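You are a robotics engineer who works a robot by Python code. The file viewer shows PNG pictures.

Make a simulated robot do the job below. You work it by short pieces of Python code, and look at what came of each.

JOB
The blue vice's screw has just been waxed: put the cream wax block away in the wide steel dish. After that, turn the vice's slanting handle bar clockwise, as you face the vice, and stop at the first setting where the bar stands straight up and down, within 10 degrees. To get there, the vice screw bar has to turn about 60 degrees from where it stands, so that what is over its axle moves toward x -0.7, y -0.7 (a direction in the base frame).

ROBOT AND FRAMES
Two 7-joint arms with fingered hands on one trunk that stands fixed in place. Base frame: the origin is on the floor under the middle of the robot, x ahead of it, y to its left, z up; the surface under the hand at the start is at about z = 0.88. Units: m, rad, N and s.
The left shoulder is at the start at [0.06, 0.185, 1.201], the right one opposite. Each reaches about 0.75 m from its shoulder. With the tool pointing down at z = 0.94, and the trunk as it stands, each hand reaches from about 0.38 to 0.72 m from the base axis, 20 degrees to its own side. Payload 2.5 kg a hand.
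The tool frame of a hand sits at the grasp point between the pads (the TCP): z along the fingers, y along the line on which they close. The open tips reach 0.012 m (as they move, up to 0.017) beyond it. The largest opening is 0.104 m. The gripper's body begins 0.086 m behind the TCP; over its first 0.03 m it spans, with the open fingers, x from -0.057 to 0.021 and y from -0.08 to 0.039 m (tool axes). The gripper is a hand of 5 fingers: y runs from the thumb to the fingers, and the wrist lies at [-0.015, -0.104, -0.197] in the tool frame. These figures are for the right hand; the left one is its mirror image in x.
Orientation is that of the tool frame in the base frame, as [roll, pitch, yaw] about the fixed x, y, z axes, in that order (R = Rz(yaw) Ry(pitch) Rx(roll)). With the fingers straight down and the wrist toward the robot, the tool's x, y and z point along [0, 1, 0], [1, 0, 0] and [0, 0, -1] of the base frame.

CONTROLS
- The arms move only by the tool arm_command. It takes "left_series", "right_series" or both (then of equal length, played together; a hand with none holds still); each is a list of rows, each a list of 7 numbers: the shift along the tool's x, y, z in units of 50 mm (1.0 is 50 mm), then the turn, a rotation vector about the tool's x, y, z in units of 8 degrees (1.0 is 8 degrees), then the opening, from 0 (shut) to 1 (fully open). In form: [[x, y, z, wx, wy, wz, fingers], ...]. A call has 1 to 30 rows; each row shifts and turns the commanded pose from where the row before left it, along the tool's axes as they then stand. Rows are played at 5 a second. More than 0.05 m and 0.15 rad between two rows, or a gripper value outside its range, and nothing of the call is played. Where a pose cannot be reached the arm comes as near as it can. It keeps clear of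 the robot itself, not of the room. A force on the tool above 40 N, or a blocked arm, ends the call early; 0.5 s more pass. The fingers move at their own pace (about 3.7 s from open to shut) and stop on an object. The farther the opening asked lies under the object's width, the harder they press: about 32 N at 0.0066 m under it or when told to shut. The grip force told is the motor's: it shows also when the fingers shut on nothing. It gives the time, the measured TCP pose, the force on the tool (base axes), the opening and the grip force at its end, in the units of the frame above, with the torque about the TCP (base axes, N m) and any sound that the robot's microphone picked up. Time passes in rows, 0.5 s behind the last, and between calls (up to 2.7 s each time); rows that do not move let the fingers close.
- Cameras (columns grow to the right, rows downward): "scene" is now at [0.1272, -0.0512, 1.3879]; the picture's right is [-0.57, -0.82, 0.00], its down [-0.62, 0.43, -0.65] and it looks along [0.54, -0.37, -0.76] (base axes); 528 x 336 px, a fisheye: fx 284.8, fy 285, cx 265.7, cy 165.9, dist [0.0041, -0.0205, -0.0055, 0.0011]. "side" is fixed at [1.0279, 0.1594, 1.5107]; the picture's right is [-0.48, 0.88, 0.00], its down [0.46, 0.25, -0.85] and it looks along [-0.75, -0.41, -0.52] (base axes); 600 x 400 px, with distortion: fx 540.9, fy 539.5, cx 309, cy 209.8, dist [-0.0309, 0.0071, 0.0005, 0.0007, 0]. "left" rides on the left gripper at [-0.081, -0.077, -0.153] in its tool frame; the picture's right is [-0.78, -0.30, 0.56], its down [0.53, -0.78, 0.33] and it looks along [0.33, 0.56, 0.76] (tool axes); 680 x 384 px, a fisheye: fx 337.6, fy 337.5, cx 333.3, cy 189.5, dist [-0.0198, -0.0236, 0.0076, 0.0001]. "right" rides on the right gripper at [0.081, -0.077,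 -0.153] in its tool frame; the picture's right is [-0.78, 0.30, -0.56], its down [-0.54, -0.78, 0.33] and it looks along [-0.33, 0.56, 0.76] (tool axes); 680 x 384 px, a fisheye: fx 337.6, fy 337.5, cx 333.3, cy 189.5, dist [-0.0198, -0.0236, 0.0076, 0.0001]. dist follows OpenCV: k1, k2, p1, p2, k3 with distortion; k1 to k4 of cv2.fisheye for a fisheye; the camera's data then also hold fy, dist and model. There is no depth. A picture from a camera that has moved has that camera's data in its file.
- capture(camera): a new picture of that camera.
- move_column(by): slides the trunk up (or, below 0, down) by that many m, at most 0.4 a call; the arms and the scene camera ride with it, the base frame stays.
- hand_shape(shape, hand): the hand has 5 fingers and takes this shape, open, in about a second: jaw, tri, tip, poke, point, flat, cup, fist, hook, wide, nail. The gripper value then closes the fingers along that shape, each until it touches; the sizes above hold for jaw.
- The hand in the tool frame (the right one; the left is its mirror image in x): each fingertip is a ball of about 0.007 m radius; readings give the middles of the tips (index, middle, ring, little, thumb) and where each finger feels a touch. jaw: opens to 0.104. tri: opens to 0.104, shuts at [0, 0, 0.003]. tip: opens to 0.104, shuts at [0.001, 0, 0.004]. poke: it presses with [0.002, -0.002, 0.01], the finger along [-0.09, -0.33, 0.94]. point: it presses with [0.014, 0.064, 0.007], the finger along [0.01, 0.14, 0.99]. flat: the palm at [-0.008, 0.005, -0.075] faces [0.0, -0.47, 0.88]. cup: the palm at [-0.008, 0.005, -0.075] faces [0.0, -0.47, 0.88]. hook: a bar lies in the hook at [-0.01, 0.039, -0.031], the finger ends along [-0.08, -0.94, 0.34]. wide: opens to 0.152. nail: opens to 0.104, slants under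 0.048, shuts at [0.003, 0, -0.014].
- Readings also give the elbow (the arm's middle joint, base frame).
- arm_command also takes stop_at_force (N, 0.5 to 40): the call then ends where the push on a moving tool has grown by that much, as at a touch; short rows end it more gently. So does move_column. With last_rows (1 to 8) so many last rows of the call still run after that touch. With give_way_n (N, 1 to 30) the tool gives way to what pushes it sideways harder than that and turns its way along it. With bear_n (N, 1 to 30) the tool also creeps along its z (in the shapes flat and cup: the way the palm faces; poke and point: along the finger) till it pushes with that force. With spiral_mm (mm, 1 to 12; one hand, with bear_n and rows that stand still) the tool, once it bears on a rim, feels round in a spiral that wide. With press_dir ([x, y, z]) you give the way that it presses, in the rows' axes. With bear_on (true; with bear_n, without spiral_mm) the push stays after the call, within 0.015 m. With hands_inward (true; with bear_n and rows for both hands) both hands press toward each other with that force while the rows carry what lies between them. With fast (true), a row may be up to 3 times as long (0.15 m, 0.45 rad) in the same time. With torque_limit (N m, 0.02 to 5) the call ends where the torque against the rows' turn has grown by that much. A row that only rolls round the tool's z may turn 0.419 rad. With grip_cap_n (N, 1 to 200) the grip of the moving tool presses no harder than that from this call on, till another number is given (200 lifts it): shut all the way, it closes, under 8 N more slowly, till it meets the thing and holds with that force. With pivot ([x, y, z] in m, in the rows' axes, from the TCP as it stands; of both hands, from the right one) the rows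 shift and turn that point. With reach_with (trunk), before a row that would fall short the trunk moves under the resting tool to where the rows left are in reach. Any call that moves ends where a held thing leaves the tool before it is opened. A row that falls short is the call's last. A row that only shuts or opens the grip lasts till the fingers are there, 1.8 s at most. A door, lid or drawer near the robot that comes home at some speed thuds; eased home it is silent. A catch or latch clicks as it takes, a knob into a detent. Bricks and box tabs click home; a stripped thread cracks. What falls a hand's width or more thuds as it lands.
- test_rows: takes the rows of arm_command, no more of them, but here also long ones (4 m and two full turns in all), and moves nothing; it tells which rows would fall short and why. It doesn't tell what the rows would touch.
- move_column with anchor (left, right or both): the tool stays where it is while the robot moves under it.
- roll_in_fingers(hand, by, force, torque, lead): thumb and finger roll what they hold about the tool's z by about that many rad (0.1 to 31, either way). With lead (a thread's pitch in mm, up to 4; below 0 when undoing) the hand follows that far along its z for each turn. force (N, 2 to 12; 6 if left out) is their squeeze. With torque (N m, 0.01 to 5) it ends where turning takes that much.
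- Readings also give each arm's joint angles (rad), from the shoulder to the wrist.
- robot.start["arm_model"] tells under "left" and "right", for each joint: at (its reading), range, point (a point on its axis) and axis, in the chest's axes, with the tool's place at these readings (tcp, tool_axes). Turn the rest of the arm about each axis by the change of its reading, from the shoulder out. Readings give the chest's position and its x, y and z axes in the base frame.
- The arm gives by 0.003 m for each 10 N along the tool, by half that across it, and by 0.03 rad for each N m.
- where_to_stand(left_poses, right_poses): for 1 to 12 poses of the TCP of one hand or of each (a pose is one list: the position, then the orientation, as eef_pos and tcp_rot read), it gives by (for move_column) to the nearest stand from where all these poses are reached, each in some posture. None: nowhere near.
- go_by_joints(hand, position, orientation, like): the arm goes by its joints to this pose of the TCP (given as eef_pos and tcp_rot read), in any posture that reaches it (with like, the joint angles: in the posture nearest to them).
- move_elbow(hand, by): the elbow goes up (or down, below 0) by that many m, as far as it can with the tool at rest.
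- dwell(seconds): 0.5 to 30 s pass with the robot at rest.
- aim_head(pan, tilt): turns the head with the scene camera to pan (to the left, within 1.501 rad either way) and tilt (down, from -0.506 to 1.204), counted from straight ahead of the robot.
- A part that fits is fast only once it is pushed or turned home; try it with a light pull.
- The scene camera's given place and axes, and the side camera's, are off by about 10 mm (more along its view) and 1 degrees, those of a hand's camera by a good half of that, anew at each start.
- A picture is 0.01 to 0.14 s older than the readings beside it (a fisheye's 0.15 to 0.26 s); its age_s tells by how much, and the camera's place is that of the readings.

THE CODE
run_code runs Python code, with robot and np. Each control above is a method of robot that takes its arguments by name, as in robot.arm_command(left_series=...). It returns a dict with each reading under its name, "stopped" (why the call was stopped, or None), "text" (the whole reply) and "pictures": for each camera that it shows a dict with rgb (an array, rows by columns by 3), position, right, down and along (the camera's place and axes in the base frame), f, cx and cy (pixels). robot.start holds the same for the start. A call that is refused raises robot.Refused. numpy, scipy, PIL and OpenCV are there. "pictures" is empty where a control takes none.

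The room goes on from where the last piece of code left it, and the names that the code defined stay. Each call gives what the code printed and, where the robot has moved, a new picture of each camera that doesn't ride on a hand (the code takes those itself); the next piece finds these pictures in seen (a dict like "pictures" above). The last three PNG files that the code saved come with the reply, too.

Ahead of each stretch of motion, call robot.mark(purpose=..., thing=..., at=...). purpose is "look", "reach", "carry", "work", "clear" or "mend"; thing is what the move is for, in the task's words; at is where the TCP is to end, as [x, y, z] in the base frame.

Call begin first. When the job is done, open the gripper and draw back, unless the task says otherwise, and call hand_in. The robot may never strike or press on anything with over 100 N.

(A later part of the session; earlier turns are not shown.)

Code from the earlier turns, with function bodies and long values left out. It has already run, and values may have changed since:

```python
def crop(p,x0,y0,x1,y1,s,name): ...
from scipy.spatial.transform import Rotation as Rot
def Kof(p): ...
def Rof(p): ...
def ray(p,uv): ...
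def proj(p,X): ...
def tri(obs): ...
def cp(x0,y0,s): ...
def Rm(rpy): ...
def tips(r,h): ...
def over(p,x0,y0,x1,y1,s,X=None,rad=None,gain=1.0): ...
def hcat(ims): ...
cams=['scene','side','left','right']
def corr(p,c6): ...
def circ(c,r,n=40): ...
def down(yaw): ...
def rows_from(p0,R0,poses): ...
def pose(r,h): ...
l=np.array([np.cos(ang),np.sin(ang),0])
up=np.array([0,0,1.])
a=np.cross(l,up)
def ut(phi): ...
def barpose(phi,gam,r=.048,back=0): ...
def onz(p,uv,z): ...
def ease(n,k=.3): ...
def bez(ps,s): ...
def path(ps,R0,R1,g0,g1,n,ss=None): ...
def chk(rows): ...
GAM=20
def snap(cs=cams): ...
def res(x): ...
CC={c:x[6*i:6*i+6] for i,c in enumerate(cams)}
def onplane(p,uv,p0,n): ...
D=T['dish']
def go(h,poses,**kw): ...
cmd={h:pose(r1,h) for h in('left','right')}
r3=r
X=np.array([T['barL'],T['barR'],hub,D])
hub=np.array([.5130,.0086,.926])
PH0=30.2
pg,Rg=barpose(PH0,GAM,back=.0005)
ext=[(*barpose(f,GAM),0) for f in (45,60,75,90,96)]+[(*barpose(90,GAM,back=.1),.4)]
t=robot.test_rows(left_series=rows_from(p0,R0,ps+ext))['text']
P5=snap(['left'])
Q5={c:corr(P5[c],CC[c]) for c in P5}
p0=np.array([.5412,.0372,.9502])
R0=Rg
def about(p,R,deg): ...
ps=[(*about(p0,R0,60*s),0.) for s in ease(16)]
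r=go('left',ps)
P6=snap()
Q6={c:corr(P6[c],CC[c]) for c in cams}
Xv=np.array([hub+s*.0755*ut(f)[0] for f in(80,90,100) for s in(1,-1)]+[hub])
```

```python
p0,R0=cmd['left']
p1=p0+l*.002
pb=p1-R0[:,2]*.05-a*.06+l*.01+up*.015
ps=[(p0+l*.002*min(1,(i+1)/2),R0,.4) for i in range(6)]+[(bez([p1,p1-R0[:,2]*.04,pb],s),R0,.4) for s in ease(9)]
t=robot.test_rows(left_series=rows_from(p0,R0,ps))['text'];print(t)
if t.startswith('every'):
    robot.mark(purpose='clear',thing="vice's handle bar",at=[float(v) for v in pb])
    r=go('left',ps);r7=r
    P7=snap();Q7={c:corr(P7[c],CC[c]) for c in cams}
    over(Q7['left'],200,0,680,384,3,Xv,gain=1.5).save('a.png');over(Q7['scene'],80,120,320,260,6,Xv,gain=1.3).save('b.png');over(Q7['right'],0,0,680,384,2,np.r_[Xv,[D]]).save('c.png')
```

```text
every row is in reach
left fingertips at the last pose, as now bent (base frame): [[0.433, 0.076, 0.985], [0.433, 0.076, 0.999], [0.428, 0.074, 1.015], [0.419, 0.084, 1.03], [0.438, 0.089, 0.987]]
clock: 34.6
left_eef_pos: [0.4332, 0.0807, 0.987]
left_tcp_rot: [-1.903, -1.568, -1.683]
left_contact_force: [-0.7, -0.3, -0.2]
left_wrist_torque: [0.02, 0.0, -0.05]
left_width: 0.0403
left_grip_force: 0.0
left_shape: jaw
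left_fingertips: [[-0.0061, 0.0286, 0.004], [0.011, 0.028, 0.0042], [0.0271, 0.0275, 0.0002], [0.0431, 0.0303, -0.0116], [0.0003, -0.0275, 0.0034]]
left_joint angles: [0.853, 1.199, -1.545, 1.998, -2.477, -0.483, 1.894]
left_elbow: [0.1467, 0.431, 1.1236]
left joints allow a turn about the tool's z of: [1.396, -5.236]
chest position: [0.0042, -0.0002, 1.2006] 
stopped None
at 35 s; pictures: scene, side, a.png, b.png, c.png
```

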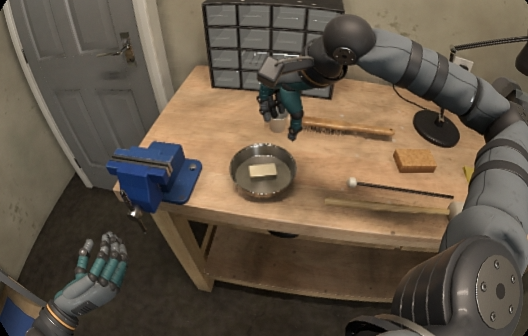

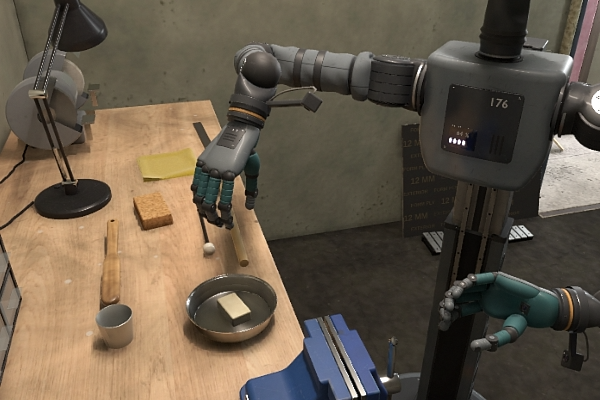

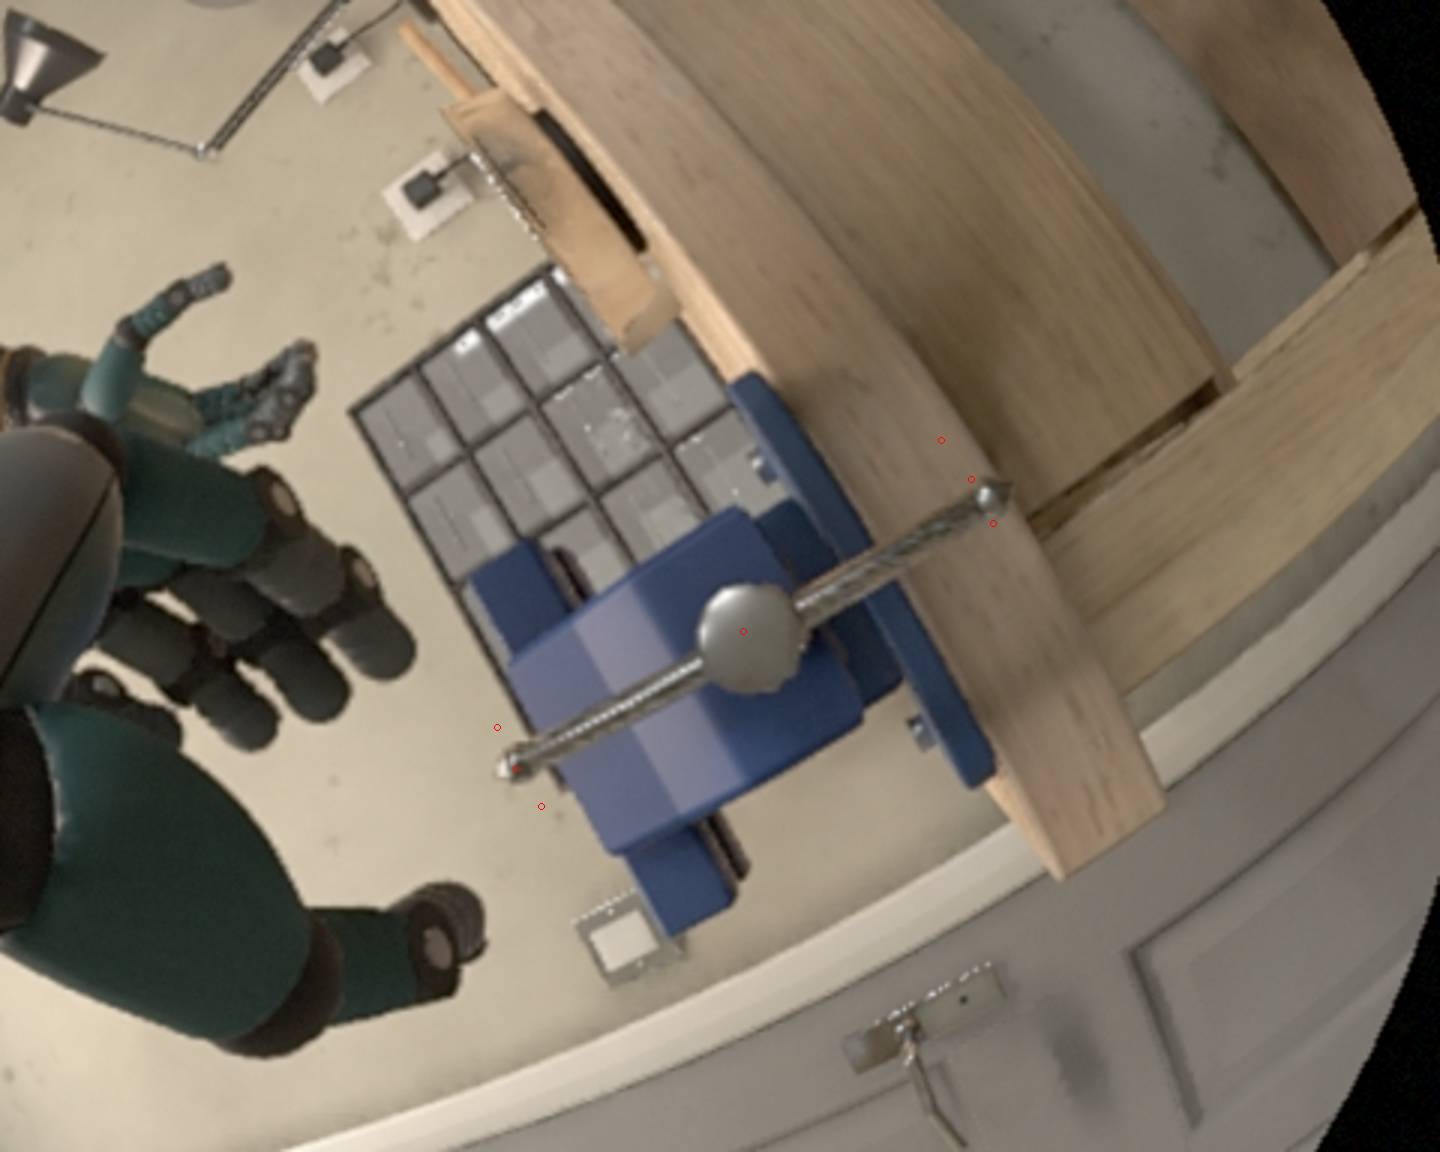

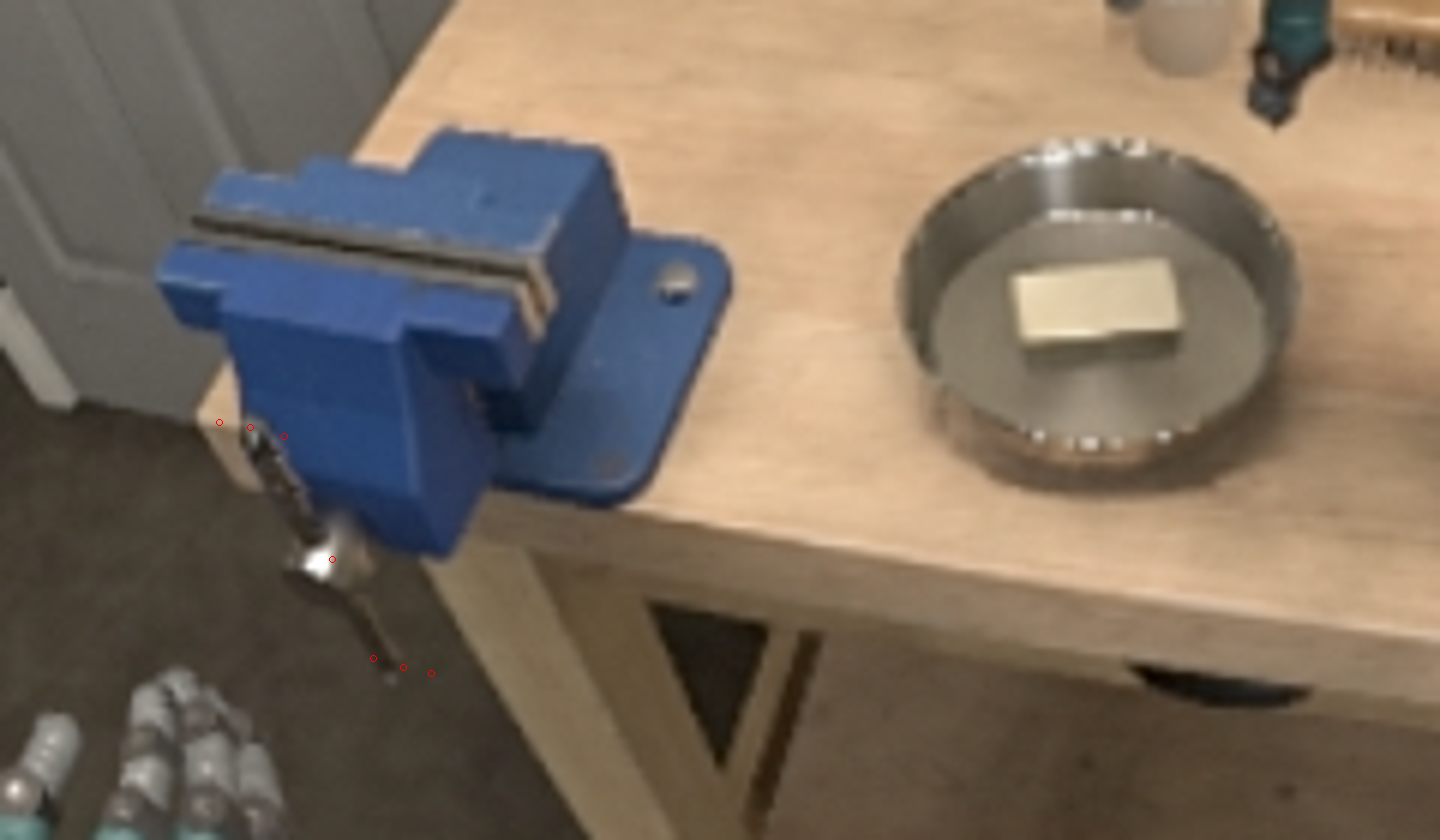

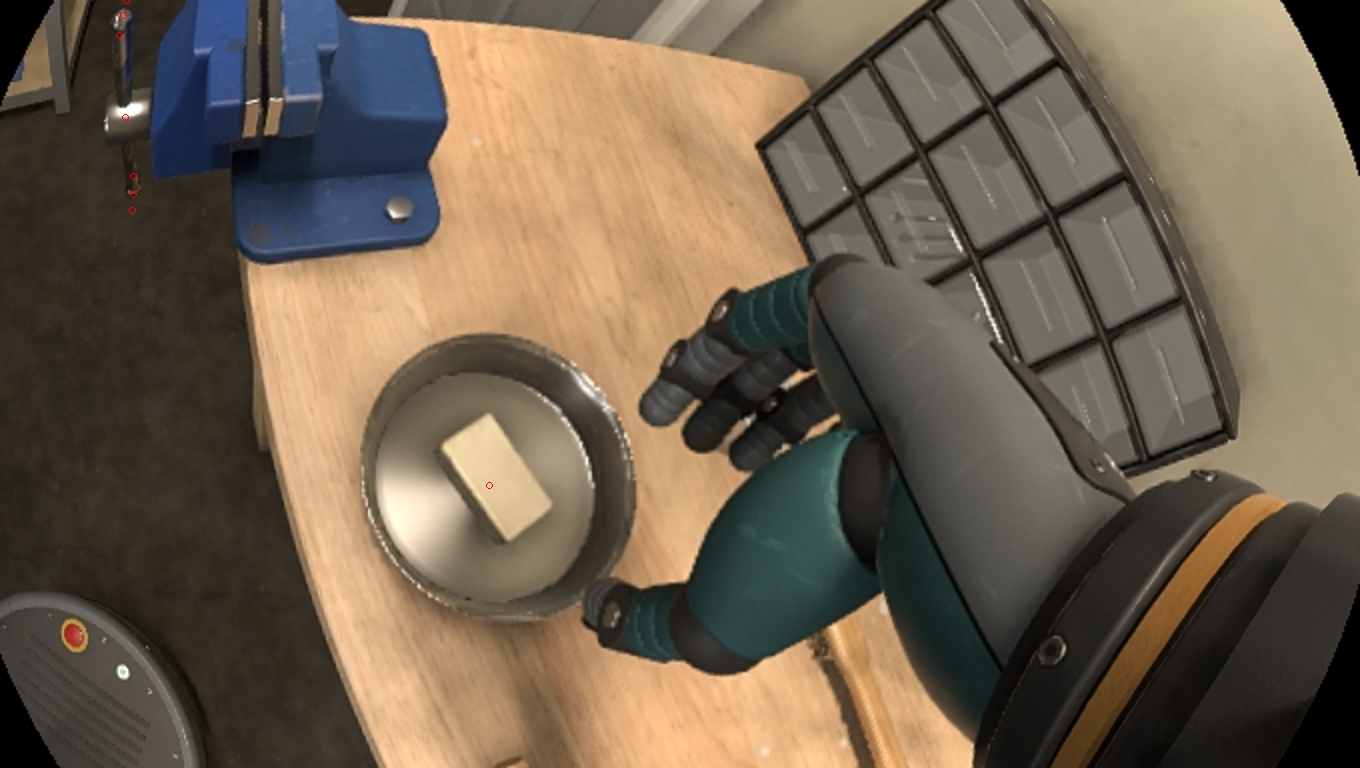

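```python
L3=cp(200,0,3)
A=onplane(Q7['left'],L3(518,765),hub,a);B=onplane(Q7['left'],L3(990,497),hub,a);d=A-B
print(A,B,np.linalg.norm(d),np.degrees(np.arctan2(d@up,d@l)))
```

```text
[0.5126 0.0082 1.0005] [0.5177 0.0133 0.8486] 0.15208390626803683 92.75047856519745
at 35 s; pictures: none, as the robot has not moved
```

Request:
hand_in()

```text
Handed in.
```

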